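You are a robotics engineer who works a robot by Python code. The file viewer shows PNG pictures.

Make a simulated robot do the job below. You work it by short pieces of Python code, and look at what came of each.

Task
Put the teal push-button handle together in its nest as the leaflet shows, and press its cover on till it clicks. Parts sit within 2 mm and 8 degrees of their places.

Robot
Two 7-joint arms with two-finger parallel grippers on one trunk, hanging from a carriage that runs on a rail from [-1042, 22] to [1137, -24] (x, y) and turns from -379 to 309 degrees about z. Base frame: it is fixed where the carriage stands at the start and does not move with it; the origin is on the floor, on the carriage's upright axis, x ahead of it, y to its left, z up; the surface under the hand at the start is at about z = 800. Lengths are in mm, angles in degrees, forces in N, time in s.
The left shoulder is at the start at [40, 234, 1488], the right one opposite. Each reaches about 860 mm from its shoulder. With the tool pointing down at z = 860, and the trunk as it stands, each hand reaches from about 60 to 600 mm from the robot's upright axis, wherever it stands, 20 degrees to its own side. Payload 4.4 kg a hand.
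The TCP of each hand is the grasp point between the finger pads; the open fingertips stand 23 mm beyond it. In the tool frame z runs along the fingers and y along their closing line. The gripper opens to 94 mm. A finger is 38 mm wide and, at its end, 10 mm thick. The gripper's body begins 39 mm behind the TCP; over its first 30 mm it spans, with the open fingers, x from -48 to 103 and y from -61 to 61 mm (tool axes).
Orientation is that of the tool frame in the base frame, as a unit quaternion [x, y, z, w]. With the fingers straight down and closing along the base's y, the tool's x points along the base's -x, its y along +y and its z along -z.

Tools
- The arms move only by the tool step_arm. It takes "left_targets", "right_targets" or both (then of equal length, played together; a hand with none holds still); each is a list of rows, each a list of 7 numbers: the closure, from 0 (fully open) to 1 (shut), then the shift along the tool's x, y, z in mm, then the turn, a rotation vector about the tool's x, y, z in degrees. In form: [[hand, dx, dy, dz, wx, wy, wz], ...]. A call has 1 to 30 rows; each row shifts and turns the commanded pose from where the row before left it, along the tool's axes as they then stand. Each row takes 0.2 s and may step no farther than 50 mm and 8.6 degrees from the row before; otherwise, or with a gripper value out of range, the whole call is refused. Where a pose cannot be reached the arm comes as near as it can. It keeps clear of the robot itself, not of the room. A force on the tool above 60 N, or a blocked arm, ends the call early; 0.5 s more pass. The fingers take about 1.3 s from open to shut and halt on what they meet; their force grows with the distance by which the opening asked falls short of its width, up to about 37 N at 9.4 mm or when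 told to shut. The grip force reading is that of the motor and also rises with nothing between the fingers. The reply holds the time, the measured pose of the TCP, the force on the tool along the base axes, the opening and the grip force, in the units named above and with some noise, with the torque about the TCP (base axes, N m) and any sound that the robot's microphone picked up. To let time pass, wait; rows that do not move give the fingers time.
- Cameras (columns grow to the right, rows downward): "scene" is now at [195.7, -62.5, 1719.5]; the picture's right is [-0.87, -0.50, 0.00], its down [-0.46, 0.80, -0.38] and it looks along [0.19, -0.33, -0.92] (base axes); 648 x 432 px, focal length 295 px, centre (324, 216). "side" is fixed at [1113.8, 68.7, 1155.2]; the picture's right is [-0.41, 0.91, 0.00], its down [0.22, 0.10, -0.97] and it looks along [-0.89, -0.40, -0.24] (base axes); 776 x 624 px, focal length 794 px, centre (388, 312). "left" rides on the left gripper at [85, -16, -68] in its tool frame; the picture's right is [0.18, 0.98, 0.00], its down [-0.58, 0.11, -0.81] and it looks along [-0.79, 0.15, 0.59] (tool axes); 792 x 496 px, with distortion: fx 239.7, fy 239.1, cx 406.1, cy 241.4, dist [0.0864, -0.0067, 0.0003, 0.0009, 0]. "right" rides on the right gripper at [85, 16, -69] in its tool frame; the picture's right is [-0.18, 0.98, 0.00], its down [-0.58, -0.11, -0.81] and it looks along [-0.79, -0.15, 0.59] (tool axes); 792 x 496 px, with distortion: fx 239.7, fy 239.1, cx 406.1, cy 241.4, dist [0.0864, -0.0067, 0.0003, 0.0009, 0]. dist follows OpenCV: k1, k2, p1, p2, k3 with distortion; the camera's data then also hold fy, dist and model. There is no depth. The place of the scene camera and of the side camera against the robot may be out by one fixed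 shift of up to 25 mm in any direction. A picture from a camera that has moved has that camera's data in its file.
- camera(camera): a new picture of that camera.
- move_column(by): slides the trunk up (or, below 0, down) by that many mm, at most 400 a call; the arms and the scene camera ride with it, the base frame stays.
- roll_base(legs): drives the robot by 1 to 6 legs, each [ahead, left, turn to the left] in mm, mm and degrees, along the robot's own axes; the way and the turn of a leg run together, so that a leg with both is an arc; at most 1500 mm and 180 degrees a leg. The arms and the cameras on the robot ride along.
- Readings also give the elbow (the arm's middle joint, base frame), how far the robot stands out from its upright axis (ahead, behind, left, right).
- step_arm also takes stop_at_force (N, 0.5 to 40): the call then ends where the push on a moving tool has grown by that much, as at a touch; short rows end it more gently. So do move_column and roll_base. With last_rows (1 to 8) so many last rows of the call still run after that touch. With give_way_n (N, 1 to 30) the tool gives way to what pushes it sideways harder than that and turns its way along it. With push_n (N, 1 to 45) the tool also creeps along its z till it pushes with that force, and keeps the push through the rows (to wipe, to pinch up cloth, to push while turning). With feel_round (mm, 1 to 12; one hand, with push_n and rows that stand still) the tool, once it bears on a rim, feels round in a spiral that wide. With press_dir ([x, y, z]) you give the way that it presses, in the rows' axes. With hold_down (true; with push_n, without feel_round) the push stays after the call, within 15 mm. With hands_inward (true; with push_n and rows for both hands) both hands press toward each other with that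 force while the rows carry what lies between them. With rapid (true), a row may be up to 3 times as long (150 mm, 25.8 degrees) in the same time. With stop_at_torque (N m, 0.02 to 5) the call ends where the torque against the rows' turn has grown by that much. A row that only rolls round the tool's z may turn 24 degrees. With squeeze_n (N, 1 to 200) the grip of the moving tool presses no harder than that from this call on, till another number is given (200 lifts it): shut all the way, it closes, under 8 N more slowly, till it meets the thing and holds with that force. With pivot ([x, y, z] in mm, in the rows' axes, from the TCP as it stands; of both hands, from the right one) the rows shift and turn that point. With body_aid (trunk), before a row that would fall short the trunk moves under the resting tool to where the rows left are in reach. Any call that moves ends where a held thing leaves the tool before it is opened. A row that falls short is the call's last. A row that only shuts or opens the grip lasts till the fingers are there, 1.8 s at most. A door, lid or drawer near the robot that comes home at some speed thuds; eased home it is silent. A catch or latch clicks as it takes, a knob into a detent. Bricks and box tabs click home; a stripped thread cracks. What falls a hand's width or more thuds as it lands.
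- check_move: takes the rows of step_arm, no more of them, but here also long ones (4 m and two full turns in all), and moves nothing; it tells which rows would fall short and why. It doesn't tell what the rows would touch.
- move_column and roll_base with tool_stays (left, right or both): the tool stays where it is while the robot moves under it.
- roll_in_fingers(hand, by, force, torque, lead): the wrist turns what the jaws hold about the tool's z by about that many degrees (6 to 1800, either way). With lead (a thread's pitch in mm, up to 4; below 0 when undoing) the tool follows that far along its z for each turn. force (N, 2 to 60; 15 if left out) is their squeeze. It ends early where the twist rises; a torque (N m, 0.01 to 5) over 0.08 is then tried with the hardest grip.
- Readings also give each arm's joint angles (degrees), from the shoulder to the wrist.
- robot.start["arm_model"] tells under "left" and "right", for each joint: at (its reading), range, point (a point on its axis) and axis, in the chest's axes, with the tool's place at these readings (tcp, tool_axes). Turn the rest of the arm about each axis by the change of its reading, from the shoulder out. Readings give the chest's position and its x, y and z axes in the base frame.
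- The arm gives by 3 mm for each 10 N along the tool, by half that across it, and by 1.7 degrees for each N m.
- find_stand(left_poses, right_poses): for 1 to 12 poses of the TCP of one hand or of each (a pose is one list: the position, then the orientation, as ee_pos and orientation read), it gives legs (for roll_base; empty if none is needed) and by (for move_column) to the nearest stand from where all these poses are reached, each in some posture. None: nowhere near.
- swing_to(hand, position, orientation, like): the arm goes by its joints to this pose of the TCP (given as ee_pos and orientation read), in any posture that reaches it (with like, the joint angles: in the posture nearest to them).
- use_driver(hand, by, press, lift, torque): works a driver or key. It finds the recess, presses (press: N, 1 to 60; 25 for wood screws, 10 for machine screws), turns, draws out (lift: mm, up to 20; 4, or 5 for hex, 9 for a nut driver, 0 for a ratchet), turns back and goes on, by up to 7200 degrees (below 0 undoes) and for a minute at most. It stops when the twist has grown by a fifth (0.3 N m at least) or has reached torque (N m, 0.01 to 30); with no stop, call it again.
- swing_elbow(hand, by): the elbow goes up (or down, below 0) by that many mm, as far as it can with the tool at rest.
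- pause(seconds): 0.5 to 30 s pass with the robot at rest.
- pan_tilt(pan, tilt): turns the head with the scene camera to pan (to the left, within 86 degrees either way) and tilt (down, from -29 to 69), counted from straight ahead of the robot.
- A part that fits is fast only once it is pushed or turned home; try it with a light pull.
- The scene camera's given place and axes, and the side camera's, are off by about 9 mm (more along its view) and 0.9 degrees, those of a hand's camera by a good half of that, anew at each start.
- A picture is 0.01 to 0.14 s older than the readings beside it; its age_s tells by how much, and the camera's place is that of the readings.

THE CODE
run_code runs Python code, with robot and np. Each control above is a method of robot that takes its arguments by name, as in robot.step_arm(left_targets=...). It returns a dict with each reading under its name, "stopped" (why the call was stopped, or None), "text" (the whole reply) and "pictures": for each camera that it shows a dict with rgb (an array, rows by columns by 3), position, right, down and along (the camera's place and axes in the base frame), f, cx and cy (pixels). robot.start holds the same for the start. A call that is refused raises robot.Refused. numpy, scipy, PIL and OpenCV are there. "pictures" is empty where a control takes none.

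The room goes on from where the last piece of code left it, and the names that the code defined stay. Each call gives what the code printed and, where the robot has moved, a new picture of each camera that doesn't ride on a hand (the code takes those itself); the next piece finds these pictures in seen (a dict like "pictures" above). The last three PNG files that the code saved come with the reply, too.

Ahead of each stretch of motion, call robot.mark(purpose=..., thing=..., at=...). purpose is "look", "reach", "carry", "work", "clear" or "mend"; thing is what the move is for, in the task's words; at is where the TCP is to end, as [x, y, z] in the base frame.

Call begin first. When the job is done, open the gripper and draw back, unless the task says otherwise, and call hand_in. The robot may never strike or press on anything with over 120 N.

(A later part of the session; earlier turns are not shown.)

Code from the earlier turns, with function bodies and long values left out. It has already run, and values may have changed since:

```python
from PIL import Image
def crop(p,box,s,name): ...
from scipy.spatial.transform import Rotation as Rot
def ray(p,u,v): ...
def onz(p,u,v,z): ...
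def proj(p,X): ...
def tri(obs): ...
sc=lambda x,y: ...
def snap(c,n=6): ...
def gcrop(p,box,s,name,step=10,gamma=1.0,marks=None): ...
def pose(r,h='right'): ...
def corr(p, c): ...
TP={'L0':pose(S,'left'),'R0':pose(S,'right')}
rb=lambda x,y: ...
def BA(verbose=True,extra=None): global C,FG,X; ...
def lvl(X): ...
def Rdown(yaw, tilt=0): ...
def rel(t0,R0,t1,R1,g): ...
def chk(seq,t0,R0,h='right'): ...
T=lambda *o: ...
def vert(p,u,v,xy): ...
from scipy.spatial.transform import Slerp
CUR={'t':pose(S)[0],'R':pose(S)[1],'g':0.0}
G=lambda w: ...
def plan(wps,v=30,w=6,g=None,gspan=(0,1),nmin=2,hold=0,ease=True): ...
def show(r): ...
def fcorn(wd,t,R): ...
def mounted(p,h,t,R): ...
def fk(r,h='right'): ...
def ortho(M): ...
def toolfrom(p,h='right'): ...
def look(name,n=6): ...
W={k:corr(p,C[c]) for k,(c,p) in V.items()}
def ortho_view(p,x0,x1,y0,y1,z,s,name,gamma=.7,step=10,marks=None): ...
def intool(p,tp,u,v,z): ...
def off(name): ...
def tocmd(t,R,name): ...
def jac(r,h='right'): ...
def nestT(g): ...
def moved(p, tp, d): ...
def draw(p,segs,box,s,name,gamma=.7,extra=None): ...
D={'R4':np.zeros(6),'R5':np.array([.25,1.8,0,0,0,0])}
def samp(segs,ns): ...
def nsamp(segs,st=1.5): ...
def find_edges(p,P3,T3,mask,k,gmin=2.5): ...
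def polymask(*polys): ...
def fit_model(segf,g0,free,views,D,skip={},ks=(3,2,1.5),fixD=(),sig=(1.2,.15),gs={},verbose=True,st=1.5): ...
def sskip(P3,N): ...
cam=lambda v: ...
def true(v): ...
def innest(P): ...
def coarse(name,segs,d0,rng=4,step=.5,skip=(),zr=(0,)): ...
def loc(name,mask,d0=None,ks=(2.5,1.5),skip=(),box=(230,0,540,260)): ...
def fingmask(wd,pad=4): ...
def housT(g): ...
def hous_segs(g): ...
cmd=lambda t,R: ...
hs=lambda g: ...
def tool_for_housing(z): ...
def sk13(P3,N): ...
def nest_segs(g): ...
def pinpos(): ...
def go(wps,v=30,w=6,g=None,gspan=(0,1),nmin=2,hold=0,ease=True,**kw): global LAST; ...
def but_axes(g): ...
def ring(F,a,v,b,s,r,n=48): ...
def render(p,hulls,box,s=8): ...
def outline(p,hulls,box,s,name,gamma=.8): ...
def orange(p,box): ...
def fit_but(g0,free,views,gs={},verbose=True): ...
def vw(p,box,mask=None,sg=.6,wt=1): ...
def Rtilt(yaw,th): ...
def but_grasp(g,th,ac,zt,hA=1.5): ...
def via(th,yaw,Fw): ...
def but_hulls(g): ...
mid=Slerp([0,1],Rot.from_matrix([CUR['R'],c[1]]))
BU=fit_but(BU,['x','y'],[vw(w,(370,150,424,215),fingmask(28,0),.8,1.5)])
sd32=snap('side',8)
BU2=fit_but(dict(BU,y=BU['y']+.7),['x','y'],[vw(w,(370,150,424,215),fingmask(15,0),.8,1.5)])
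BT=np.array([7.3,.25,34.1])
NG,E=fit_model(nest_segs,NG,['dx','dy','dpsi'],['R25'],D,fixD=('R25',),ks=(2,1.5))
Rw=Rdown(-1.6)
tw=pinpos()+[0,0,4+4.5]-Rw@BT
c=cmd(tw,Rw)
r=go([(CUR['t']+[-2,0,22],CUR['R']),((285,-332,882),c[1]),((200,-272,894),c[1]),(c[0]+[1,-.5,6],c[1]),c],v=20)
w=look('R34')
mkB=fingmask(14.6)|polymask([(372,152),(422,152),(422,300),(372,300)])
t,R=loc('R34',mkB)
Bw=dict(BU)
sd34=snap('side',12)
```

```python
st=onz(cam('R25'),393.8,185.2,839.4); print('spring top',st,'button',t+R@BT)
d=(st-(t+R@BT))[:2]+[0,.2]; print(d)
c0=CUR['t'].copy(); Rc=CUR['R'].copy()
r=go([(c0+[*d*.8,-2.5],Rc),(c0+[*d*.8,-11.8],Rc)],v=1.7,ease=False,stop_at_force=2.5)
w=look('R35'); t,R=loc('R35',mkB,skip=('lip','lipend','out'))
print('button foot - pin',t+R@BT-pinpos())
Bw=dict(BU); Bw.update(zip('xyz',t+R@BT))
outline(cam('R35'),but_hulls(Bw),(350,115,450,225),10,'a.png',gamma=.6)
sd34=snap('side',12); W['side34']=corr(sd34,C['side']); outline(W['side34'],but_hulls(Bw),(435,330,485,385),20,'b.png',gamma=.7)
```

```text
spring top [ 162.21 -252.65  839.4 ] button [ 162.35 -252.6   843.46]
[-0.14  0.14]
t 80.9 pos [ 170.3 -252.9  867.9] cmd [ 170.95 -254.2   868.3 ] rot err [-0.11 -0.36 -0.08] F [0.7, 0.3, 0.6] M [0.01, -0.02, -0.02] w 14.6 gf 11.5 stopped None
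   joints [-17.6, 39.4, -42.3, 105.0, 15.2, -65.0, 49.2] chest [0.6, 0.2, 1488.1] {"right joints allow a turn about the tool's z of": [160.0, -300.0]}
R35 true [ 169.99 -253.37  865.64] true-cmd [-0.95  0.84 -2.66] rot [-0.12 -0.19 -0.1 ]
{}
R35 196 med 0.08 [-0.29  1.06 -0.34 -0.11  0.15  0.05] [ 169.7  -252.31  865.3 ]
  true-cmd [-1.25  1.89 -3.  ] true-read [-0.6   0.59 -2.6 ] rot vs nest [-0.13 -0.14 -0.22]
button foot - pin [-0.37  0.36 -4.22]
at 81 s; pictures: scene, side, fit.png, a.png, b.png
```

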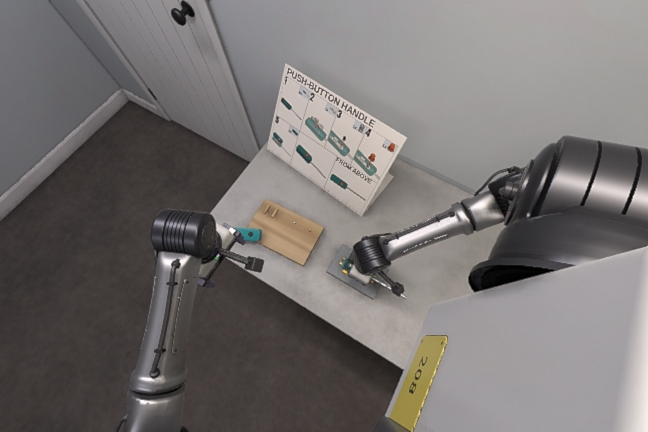

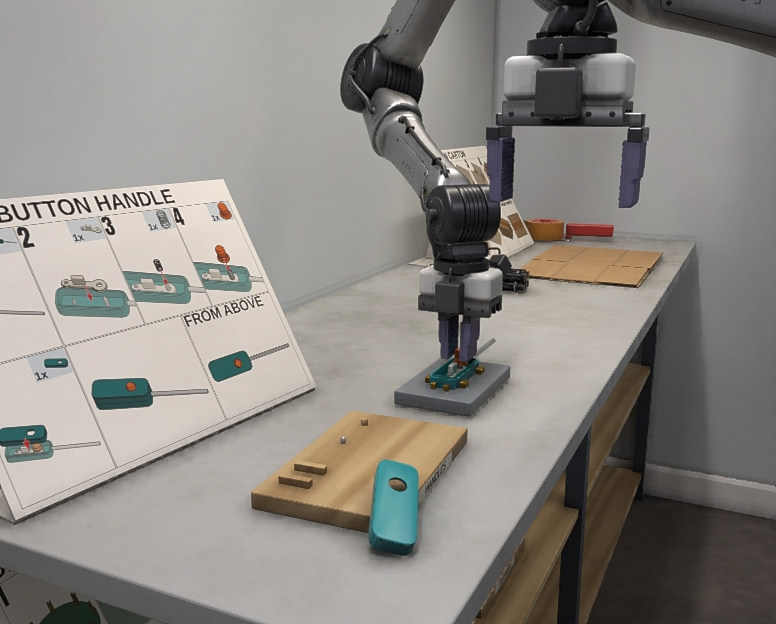

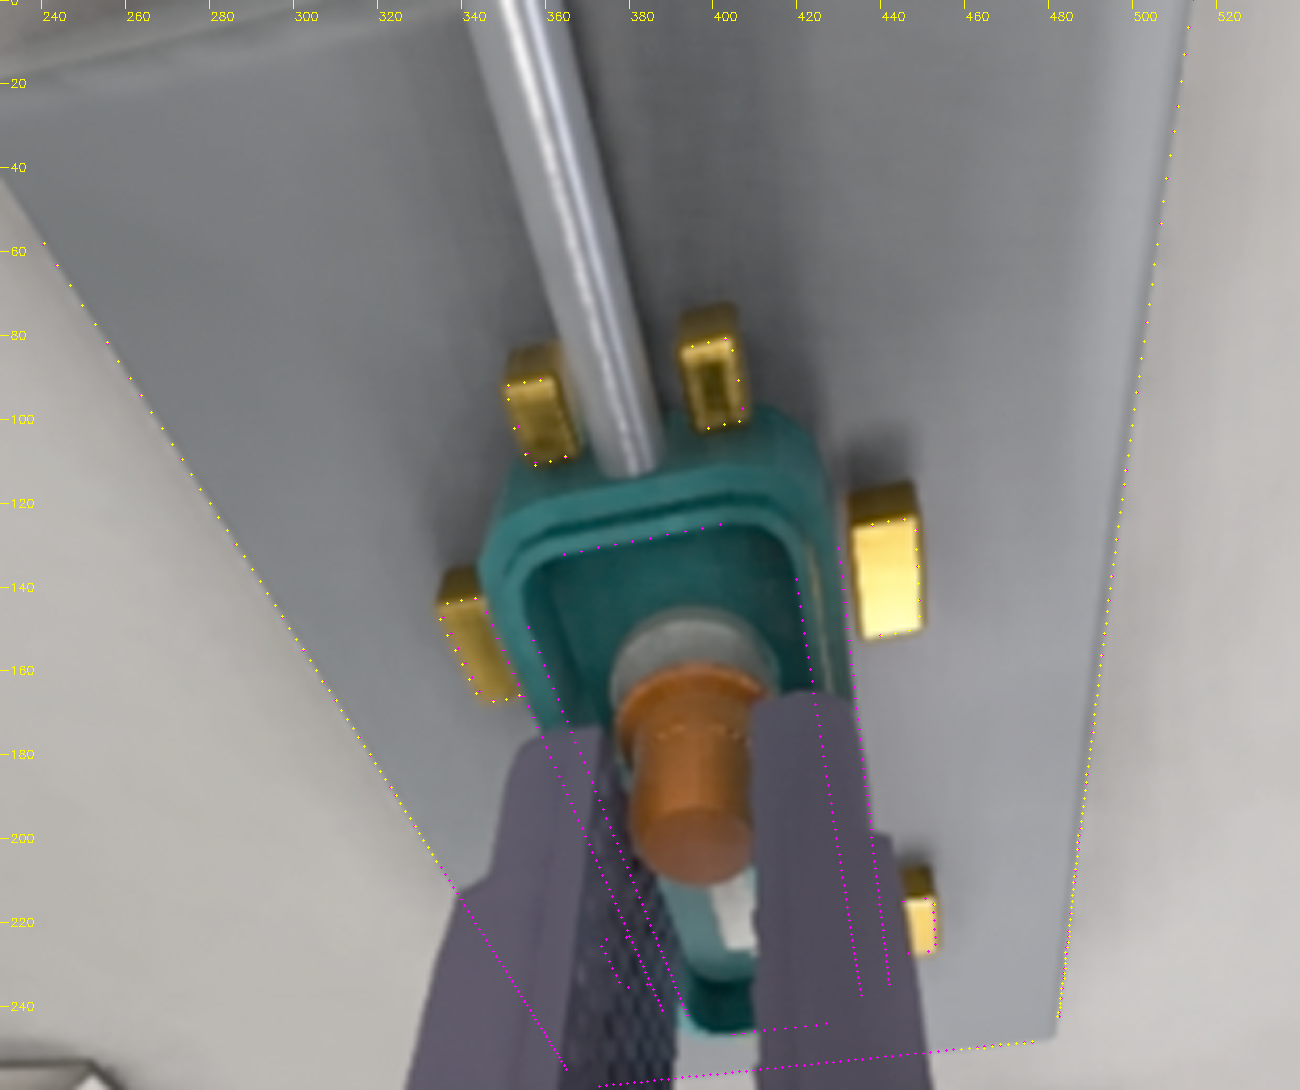

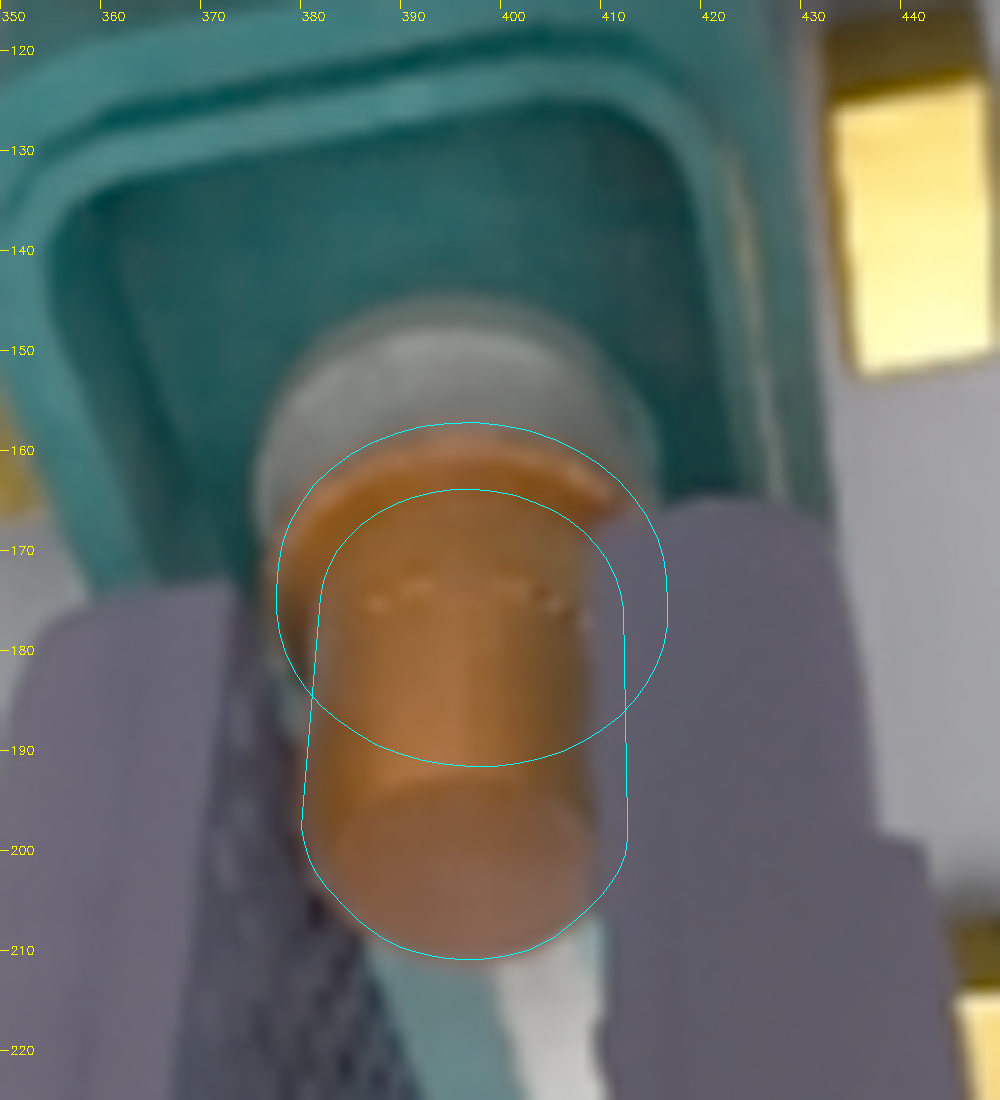

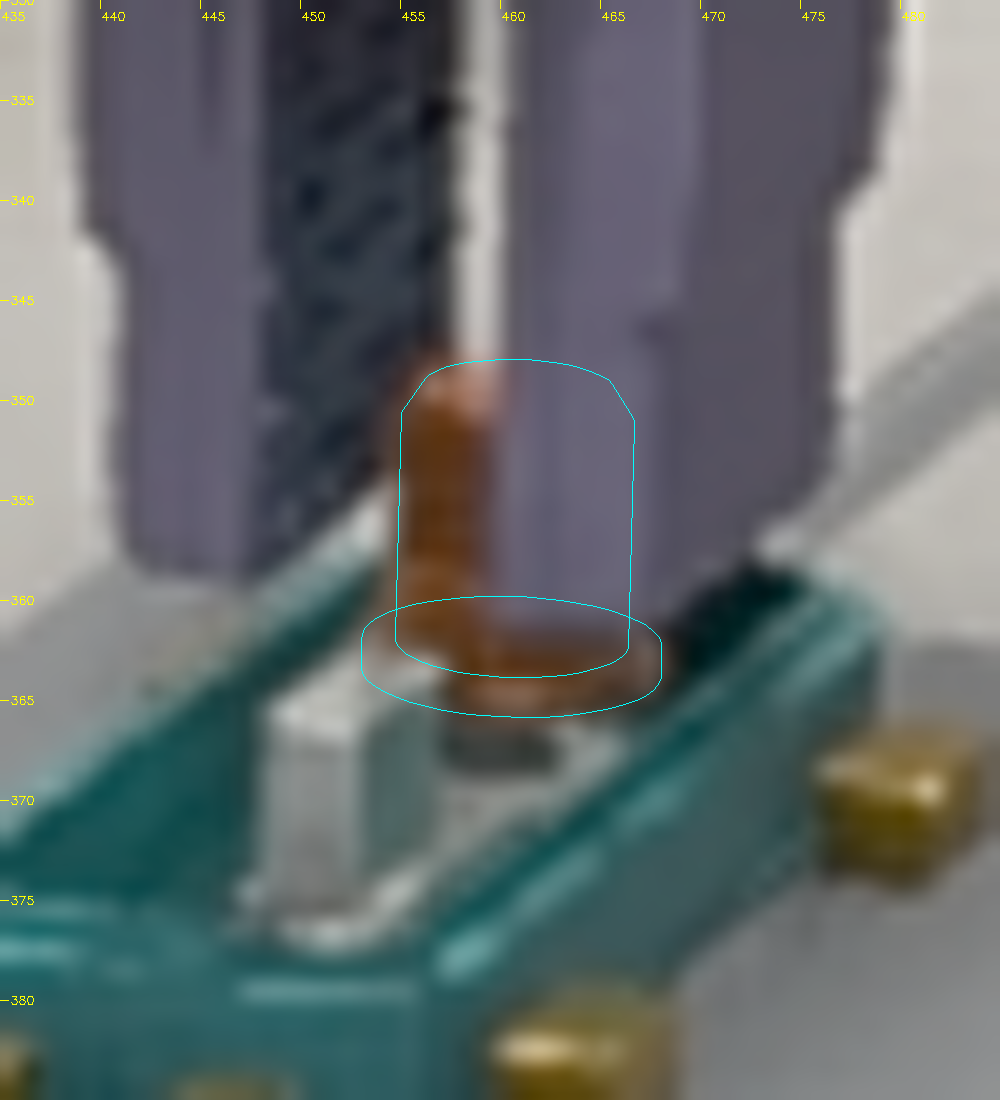

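```python
robot.mark(purpose='clear',thing='button',at=[171,-254,890])
r=robot.step_arm(right_targets=[[G(32),0,0,0,0,0,0]]); LAST=r; CUR['g']=G(32); show(r)
w=look('R36'); t,R=loc('R36',fingmask(32)|polymask([(372,152),(422,152),(422,216),(372,216)]),skip=('lip','lipend','out'))
sd36=snap('side',12); W['side36']=corr(sd36,C['side'])
Bw=fit_but(Bw,['x','y','z'],[vw(cam('R36'),(370,150,424,217),fingmask(32,0),.8,1.5),vw(W['side36'],(452,344,464,361))],gs=dict(z=.3))
print(np.array([Bw[k] for k in 'xyz'])-pinpos())
outline(cam('R36'),but_hulls(Bw),(350,115,450,225),10,'a.png',gamma=.6)
outline(W['side36'],but_hulls(Bw),(435,330,485,385),20,'b.png',gamma=.7)
```

```text
t 81.6 pos [ 170.3 -252.9  867.8] cmd [ 170.95 -254.2   868.3 ] rot err [-0.11 -0.36 -0.08] F [0.7, 0.4, 0.8] M [0.0, -0.02, 0.03] w 31.7 gf 0.0 stopped None
   joints [-17.6, 39.4, -42.3, 105.0, 15.2, -65.0, 49.1] chest [0.6, 0.2, 1488.1] {'left_mean force': [0.23, 0.21, 0.14], 'right_mean force': [-0.1, -0.43, -0.3], "right joints allow a turn about the tool's z of": [160.0, -300.0]}
R36 true [ 169.99 -253.37  865.54] true-cmd [-0.96  0.83 -2.76] rot [-0.12 -0.19 -0.11]
{}
R36 192 med 0.1 [-0.29  1.11 -0.33 -0.05  0.19  0.05] [ 169.69 -252.27  865.21]
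  true-cmd [-1.25  1.94 -3.09] true-read [-0.61  0.63 -2.59] rot vs nest [-0.08 -0.1  -0.22]
{'x': 160.21, 'y': -251.18, 'z': 832.82, 'yaw': 0.0, 'al': -90.0, 'rf': 9.8, 'rc': 7.6, 'tf': 2.0, 'L': 19.4} 114.3
[-2.66  1.09 -2.58]
at 82 s; pictures: scene, side, fit.png, a.png, b.png
```

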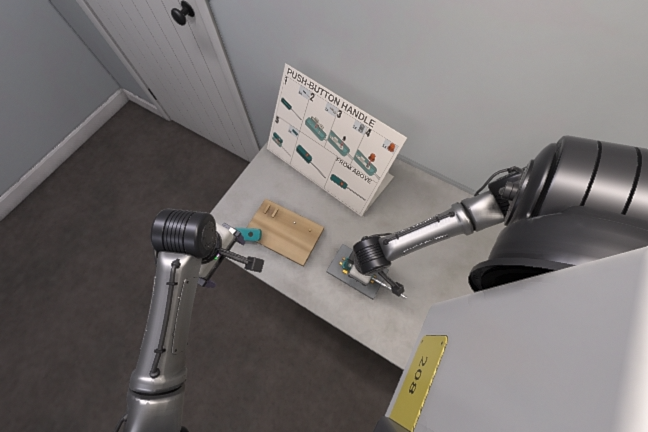

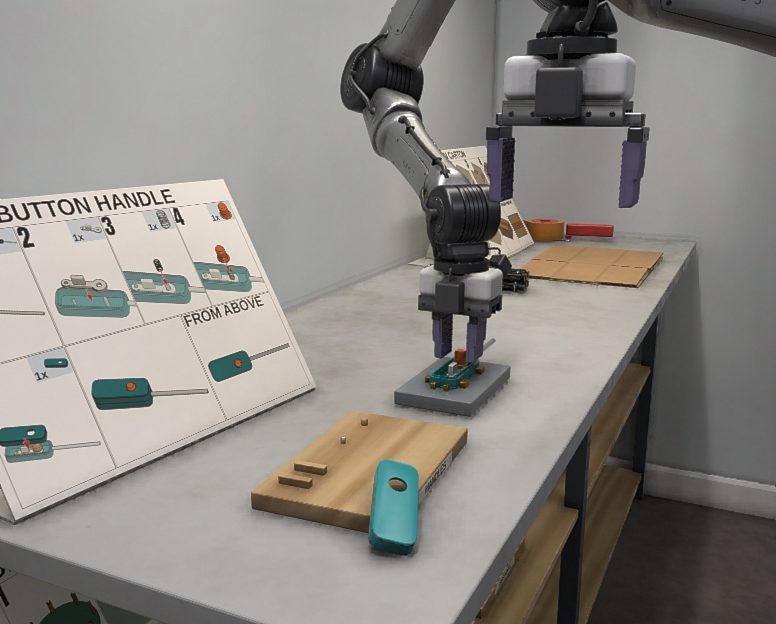

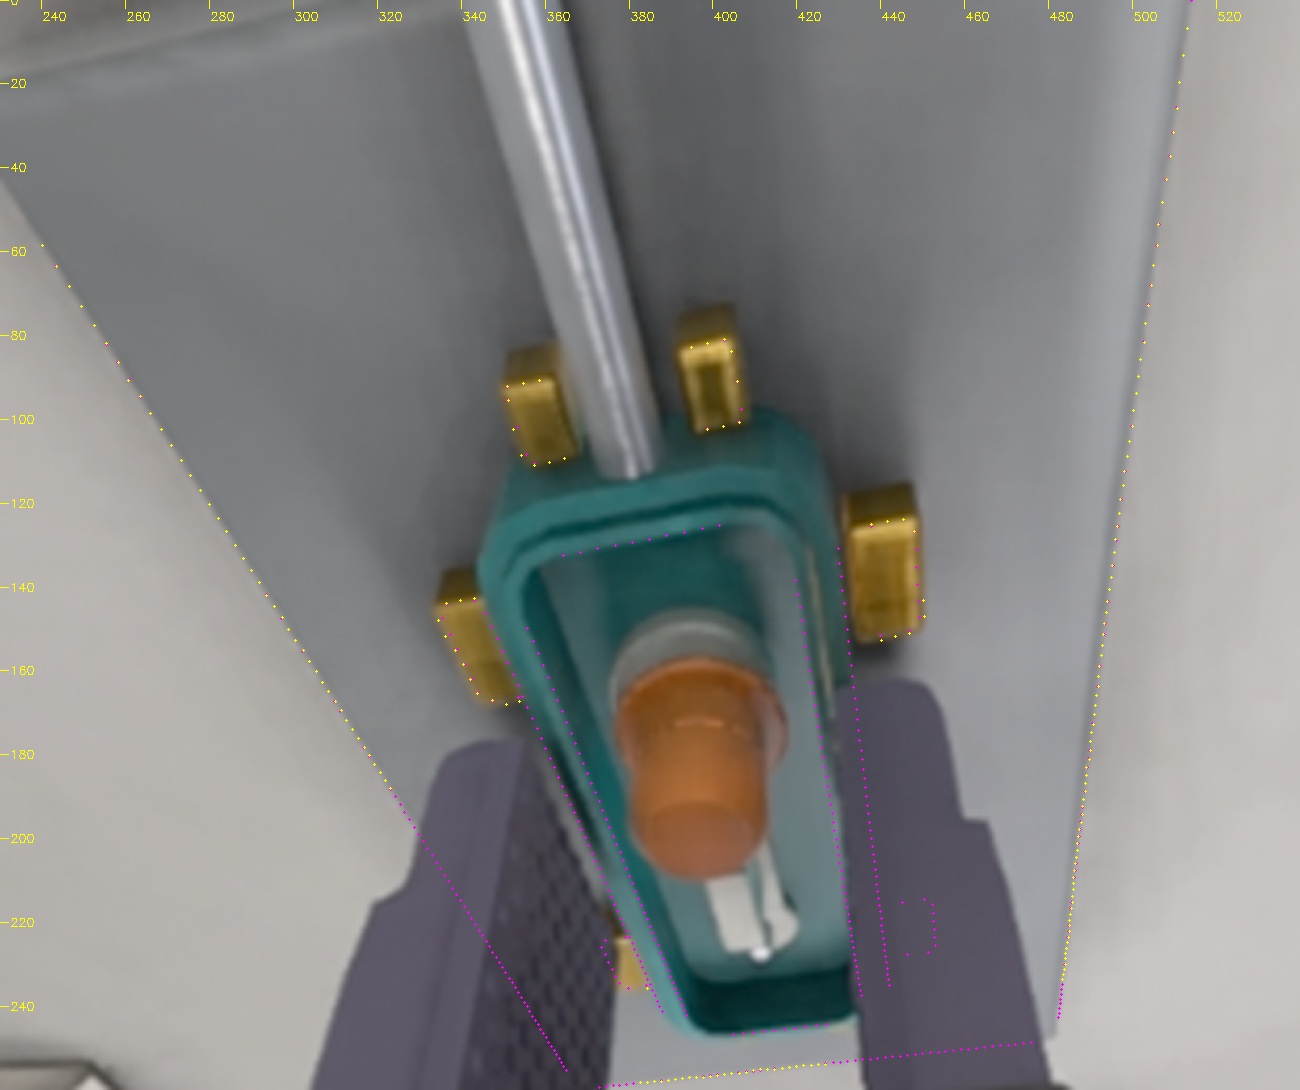

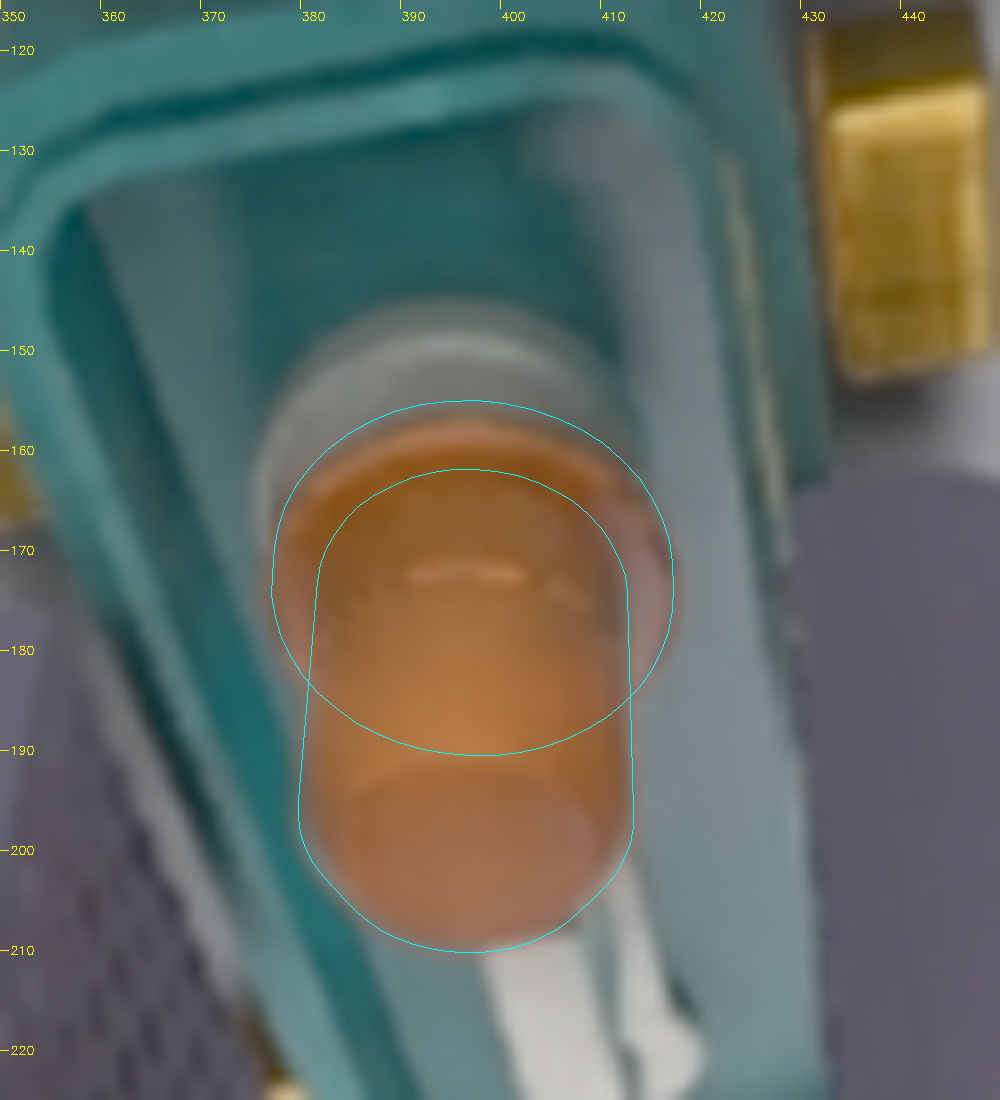

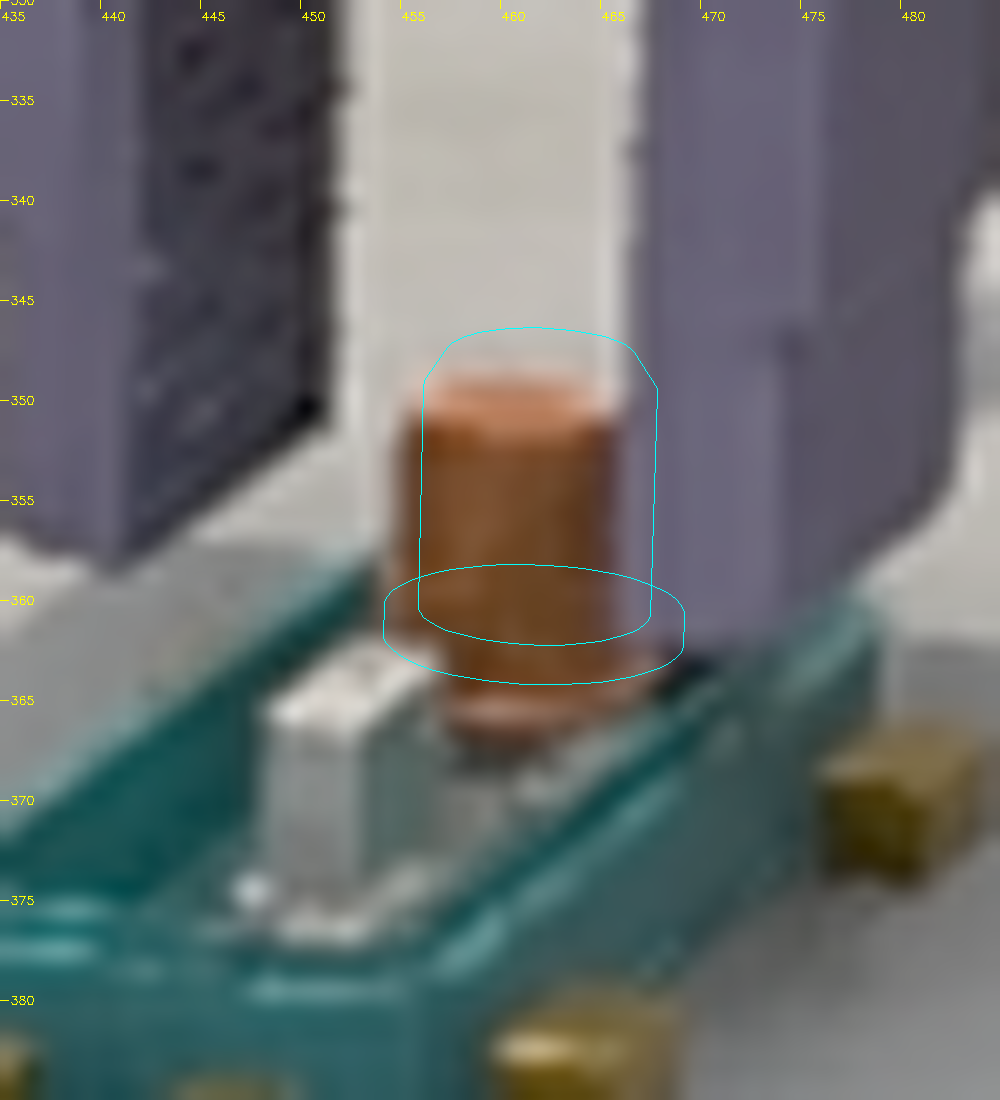

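```python
cs={'hl':T(('L0',270.5,66),('side0',379,458)),'hr':T(('L0',297,54),('side0',419.5,467.5)),'fl':T(('L0',314,133),('side0',371,536.5)),'fr':T(('L0',339,122.5),('side0',415.5,546))}
for k,v in cs.items(): print(k,v)
cp={k:v[0] for k,v in cs.items()}
ex=cp['fl']+cp['fr']-cp['hl']-cp['hr']; ey=cp['hr']+cp['fr']-cp['hl']-cp['fl']; print(np.linalg.norm(ex)/2,np.linalg.norm(ey)/2)
Rcv=ortho(np.c_[ex/np.linalg.norm(ex),ey/np.linalg.norm(ey),np.cross(ex,ey)/np.linalg.norm(np.cross(ex,ey))]); e=Rot.from_matrix(Rcv).as_euler('ZYX',degrees=True); oc=np.mean(list(cp.values()),0); print(oc,e)
def cov_segs(g):
    s=[]; o,R=housT(g)
    def add(n,a,b): s.append((n,o+R@np.array(a,float),o+R@np.array(b,float)))
    L,Wd=g['L'],g['W']
    for sg in(1,-1):
        add('top%+d'%sg,(-L+11,sg*(Wd-.45),-.45),(L-11,sg*(Wd-.45),-.45))
        add('tend%+d'%sg,(sg*(L-.45),-9,-.45),(sg*(L-.45),9,-.45))
        add('bot%+d'%sg,(-L+11,sg*Wd,-g['H']),(L-11,sg*Wd,-g['H']))
        add('bend%+d'%sg,(sg*L,-9,-g['H']),(sg*L,9,-g['H']))
    th=np.linspace(0,2*np.pi,25)
    for a,b in zip(th[:-1],th[1:]):
        add('hole',(g['xh']+g['rh']*np.cos(a),g['rh']*np.sin(a),0),(g['xh']+g['rh']*np.cos(b),g['rh']*np.sin(b),0))
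    return s
CG=dict(hx=oc[0],hy=oc[1],hz=oc[2],yaw=e[0],pit=e[1],rol=e[2],L=48.1,W=19.1,H=13,xh=-18.25,rh=8.2)
draw(W['L0'],cov_segs(CG),(255,35,350,140),9,'a.png'); draw(W['side0'],cov_segs(CG),(355,450,430,565),9,'b.png'); draw(W['R2'],cov_segs(CG),(540,75,715,245),6,'c.png')
```

```text
hl (array([ 502.39, -212.63,  846.01]), [np.float64(1.0), np.float64(1.0)])
hr (array([ 487.18, -181.81,  837.45]), [np.float64(1.8), np.float64(1.8)])
fl (array([ 588.27, -182.19,  820.29]), [np.float64(0.9), np.float64(0.9)])
fr (array([ 571.21, -148.54,  809.95]), [np.float64(0.9), np.float64(0.9)])
94.55402741157984 37.26641401408508
[ 537.26 -181.29  828.42] [ 21.31  16.55 -15.58]
at 82 s; pictures: a.png, b.png, c.png
```

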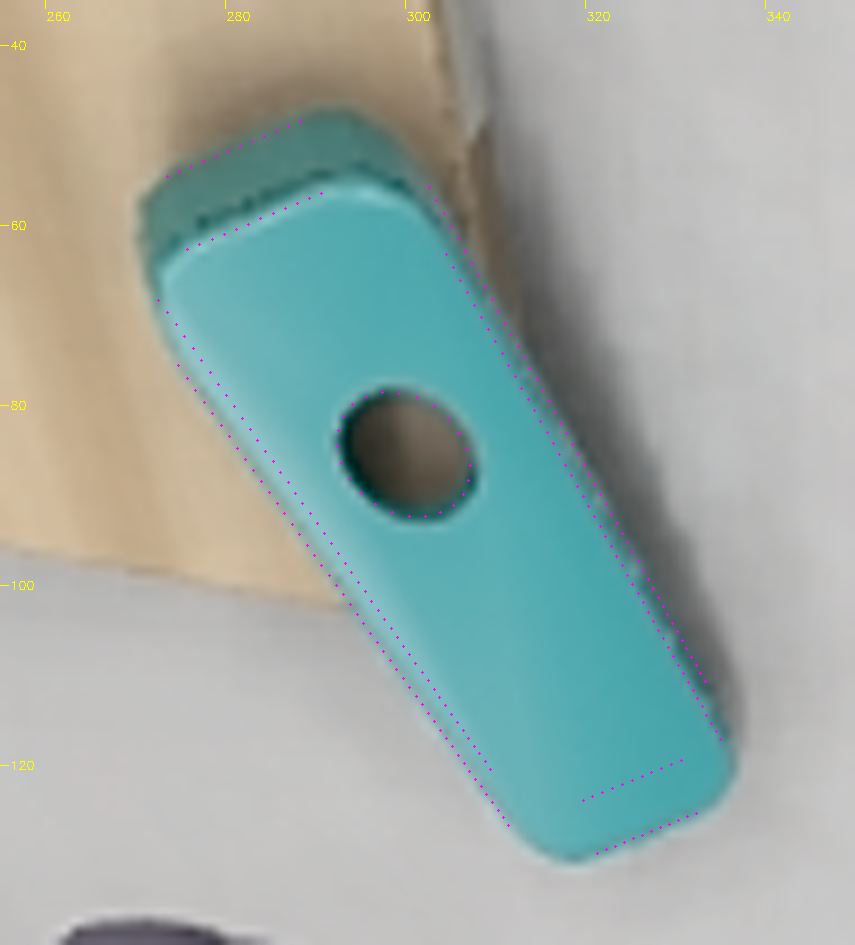

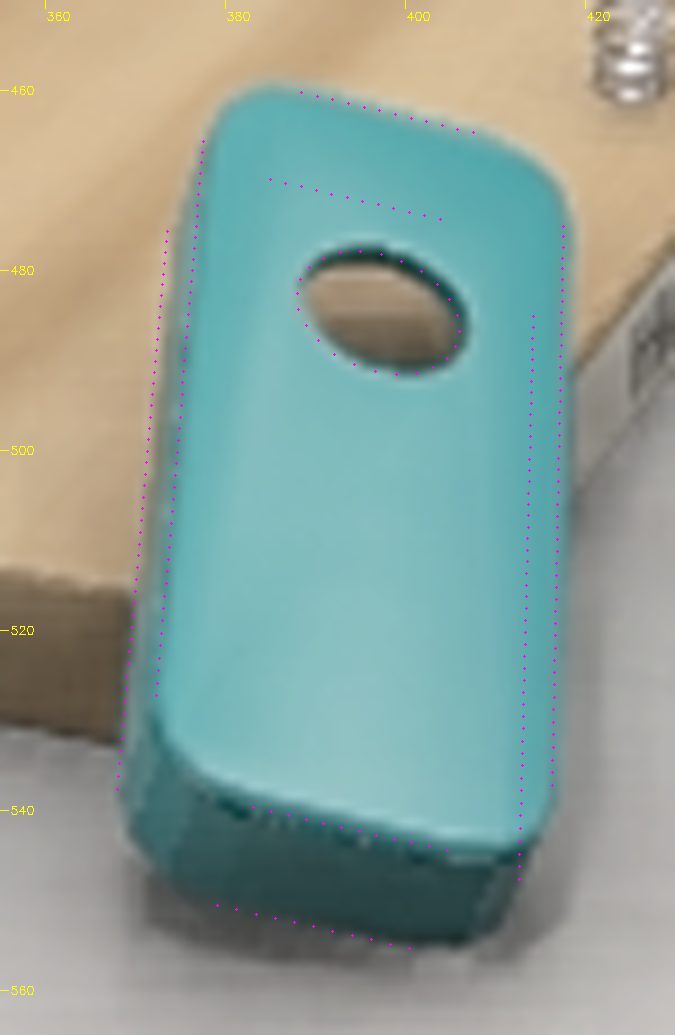

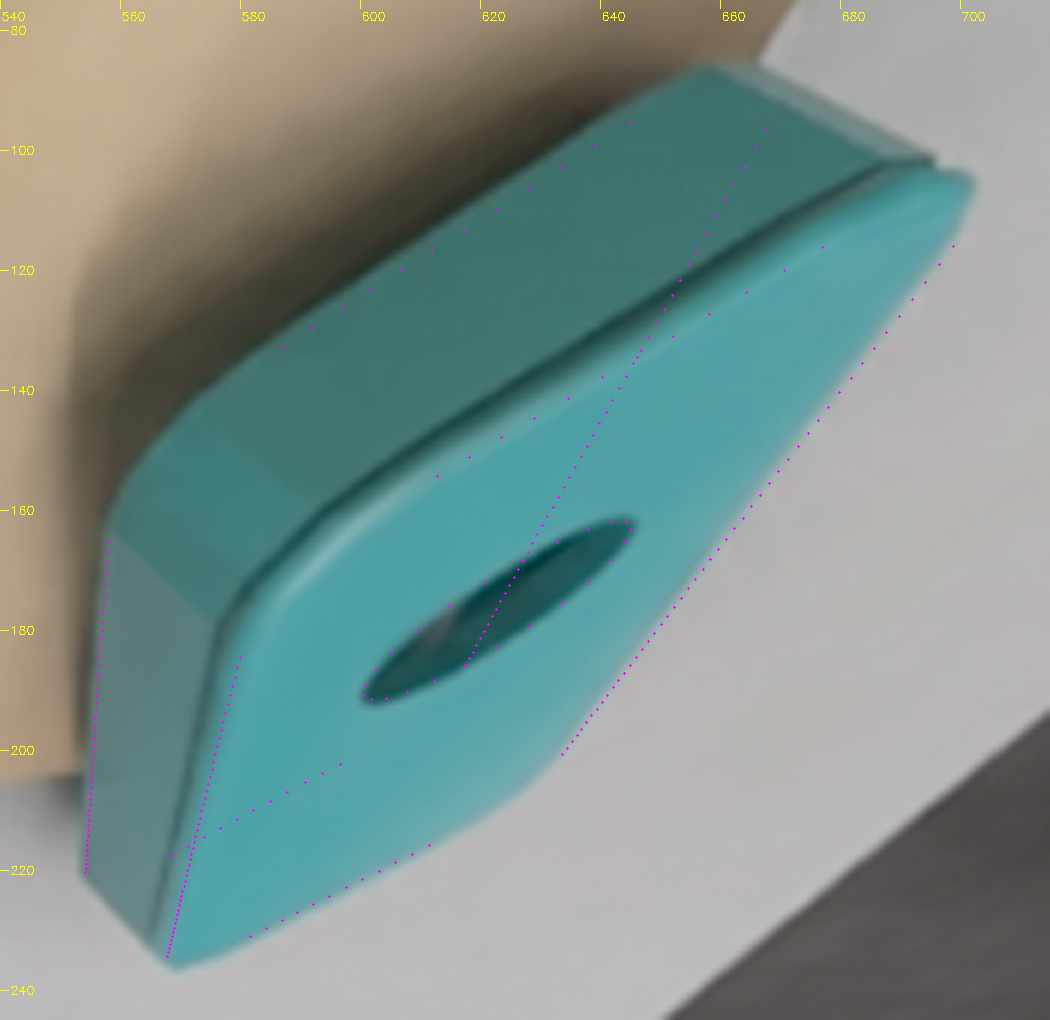

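```python
W['side37']=corr(snap('side',10),C['side'])
pl=snap('left',10)
sc=snap('scene',6)
Image.fromarray(W['side37']['rgb']).save('a.png')
Image.fromarray(pl['rgb']).save('b.png')
Image.fromarray(sc['rgb']).save('c.png')
print(C.keys(), pl['position'], W['L0']['position'])
```

```text
dict_keys(['side', 'scene', 'left', 'right']) [ 357.5  -88.8 1169.5] [ 359.45  -86.01 1168.35]
at 82 s; pictures: a.png, b.png, c.png
```

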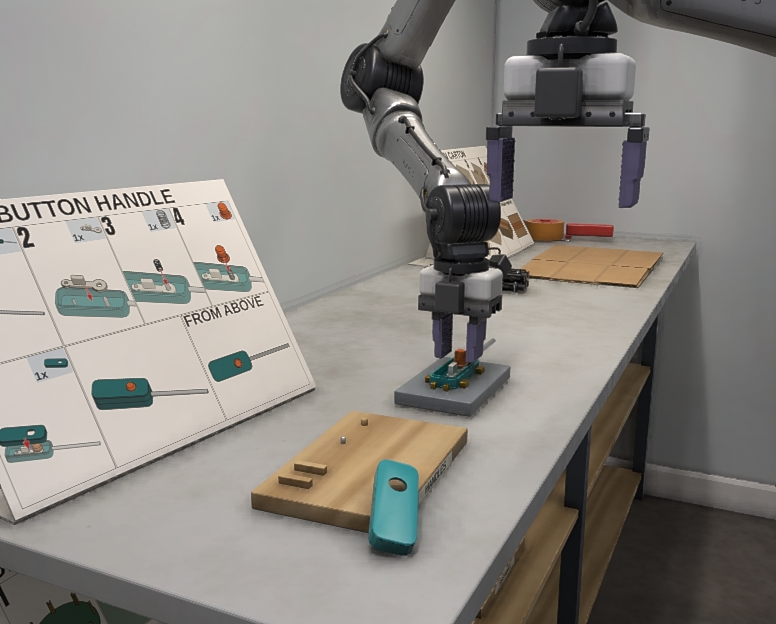

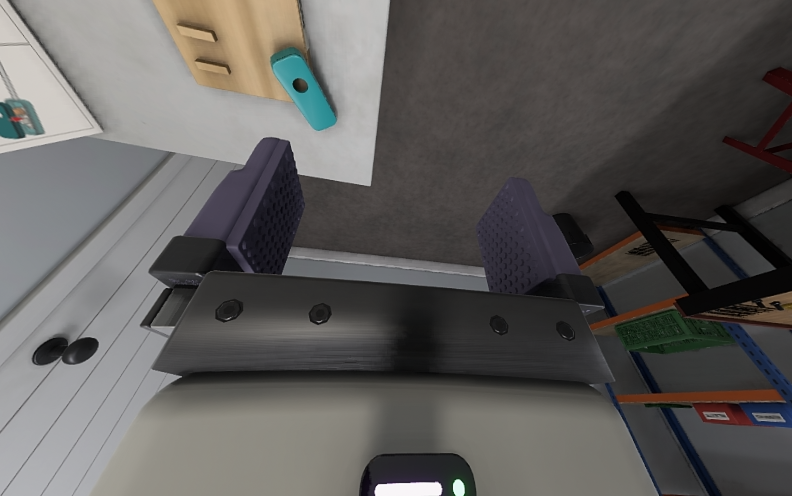

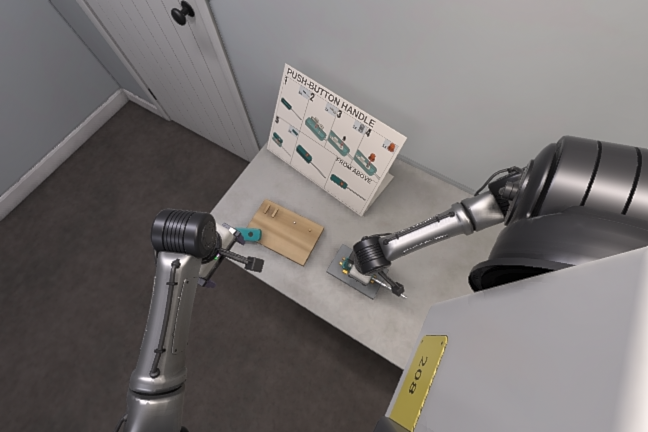

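```python
o,Rc=housT(CG)
for v in ['side37','L0','R1','R2','R3','R9','R10','R11','R12','R13','R19','R20','R21','R22','R23','R29','R30','R31','R32','R33']:
    p=cam(v); print(v, proj(p,o[None])[0].round(0), np.linalg.norm(p['position']-o).round(0), TP[v][0] if v in TP else '')
draw(W['side37'],cov_segs(CG),(340,440,450,570),8,'a.png')
uv=proj(W['R2'],o[None])[0]; print(uv)
draw(W['L0'],cov_segs(CG),(250,30,360,140),9,'b.png')
```

```text
side37 [396. 500.] 700.0 
L0 [309.  99.] 395.0 [ 442.5  -72.8 1101.5]
R1 [536. 191.] 260.0 [ 450.   -292.27  933.3 ]
R2 [613. 195.] 167.0 [ 516.27 -287.07  857.46]
R3 [606. 198.] 167.0 [ 515.1 -287.   858.7]
R9 [446. 263.] 225.0 [ 426.99 -198.07  877.08]
R10 [466. 330.] 464.0 [ 179.42 -247.88  890.68]
R11 [453. 328.] 459.0 [ 182.84 -251.89  855.21]
R12 [453. 327.] 459.0 [ 182.65 -251.61  855.21]
R13 [491. 343.] 458.0 [ 177.44 -253.56  861.59]
R19 [495. 350.] 454.0 [ 178.28 -252.02  849.52]
R20 [445. 289.] 201.0 [ 438.15 -195.7   846.41]
R21 [447. 287.] 198.0 [ 441.34 -197.43  846.  ]
R22 [447. 287.] 198.0 [ 441.45 -197.44  845.92]
R23 [492. 338.] 460.0 [ 178.25 -254.93  871.56]
R29 [546. 250.] 388.0 [ 286.27 -347.03  834.11]
R30 [549. 254.] 386.0 [ 288.28 -347.56  828.14]
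R31 [549. 253.] 387.0 [ 286.97 -347.75  828.45]
R32 [609. 343.] 347.0 [ 311.62 -345.48  832.54]
R33 [609. 343.] 347.0 [ 311.62 -345.48  832.54]
[612.59 194.82]
at 82 s; pictures: a.png, b.png
```

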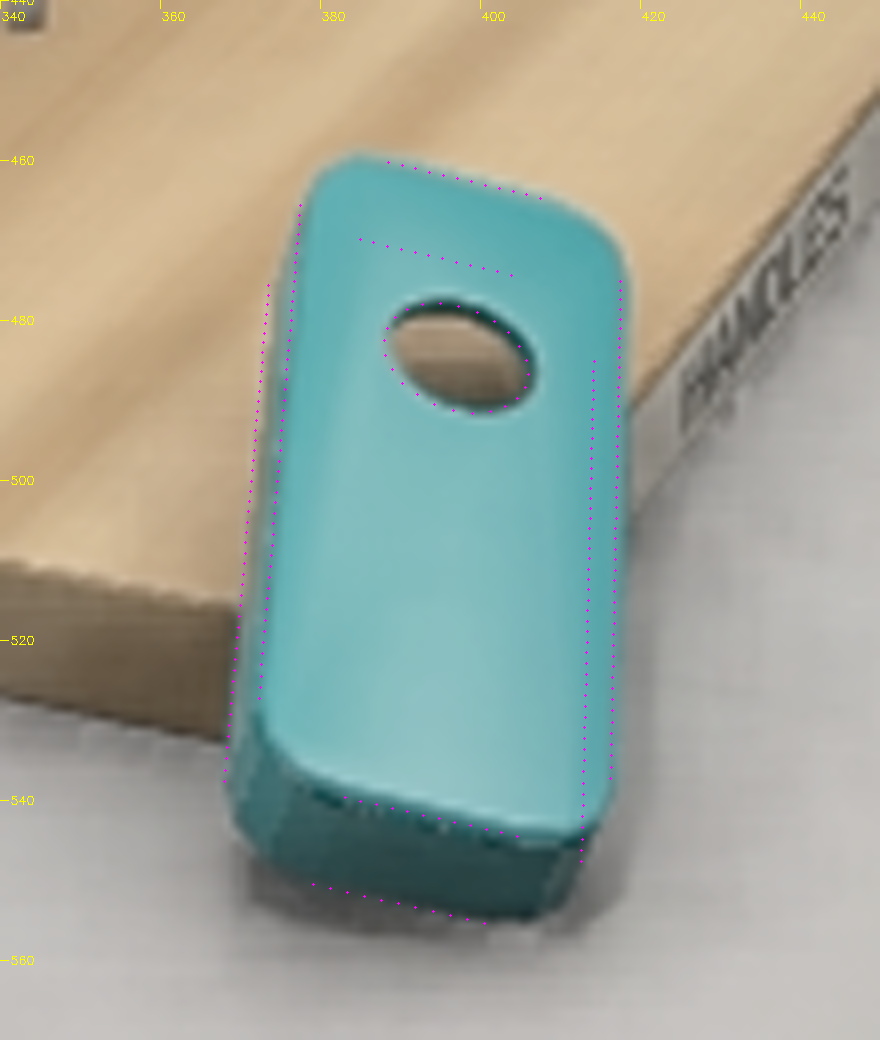

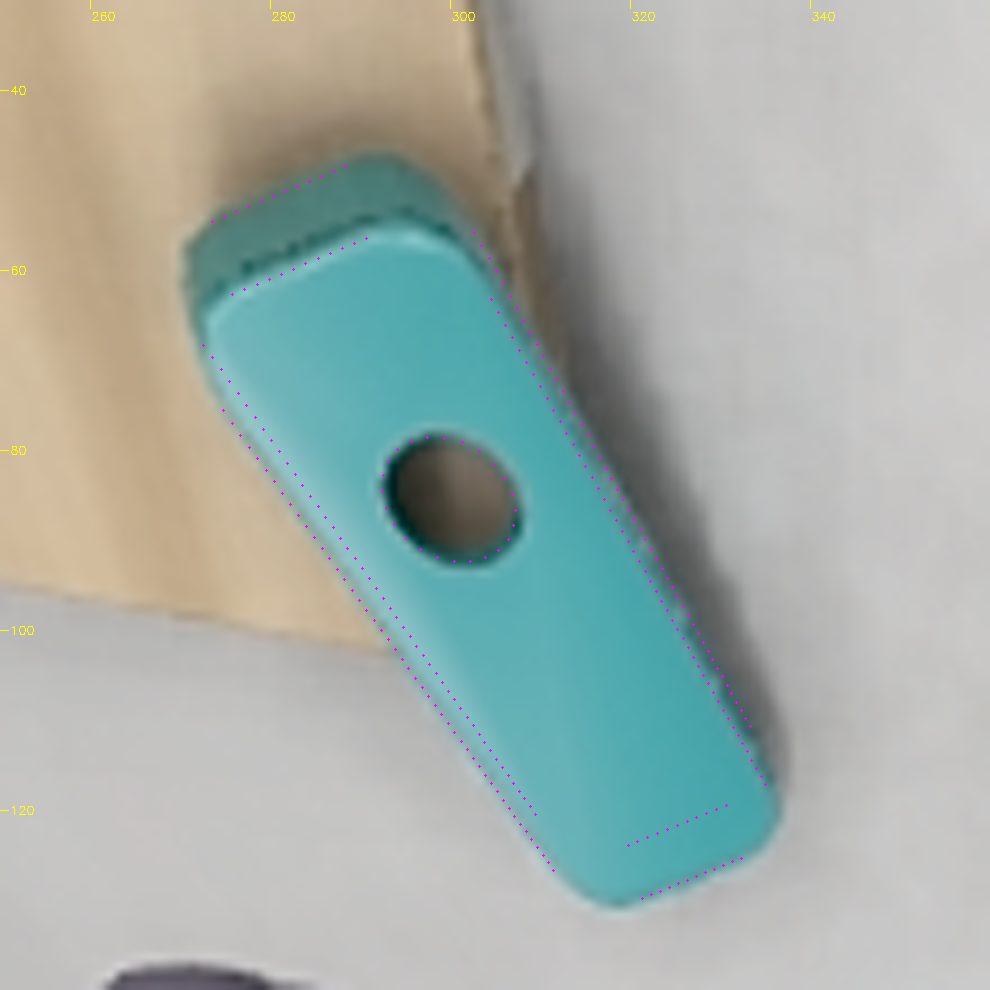

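```python
ims=[]
for v,hw in [('R1',60),('R2',80),('R9',60),('R20',60)]:
    p=cam(v); uv=proj(p,o[None])[0].astype(int)
    draw(p,cov_segs(CG),(uv[0]-hw,uv[1]-hw,uv[0]+hw,uv[1]+hw),600/(2*hw),'t.png'); ims.append(np.array(Image.open('t.png'))[:600,:600])
Image.fromarray(np.vstack([np.hstack(ims[:2]),np.hstack(ims[2:])])).save('a.png')
```

```text
at 82 s; pictures: t.png, a.png
```

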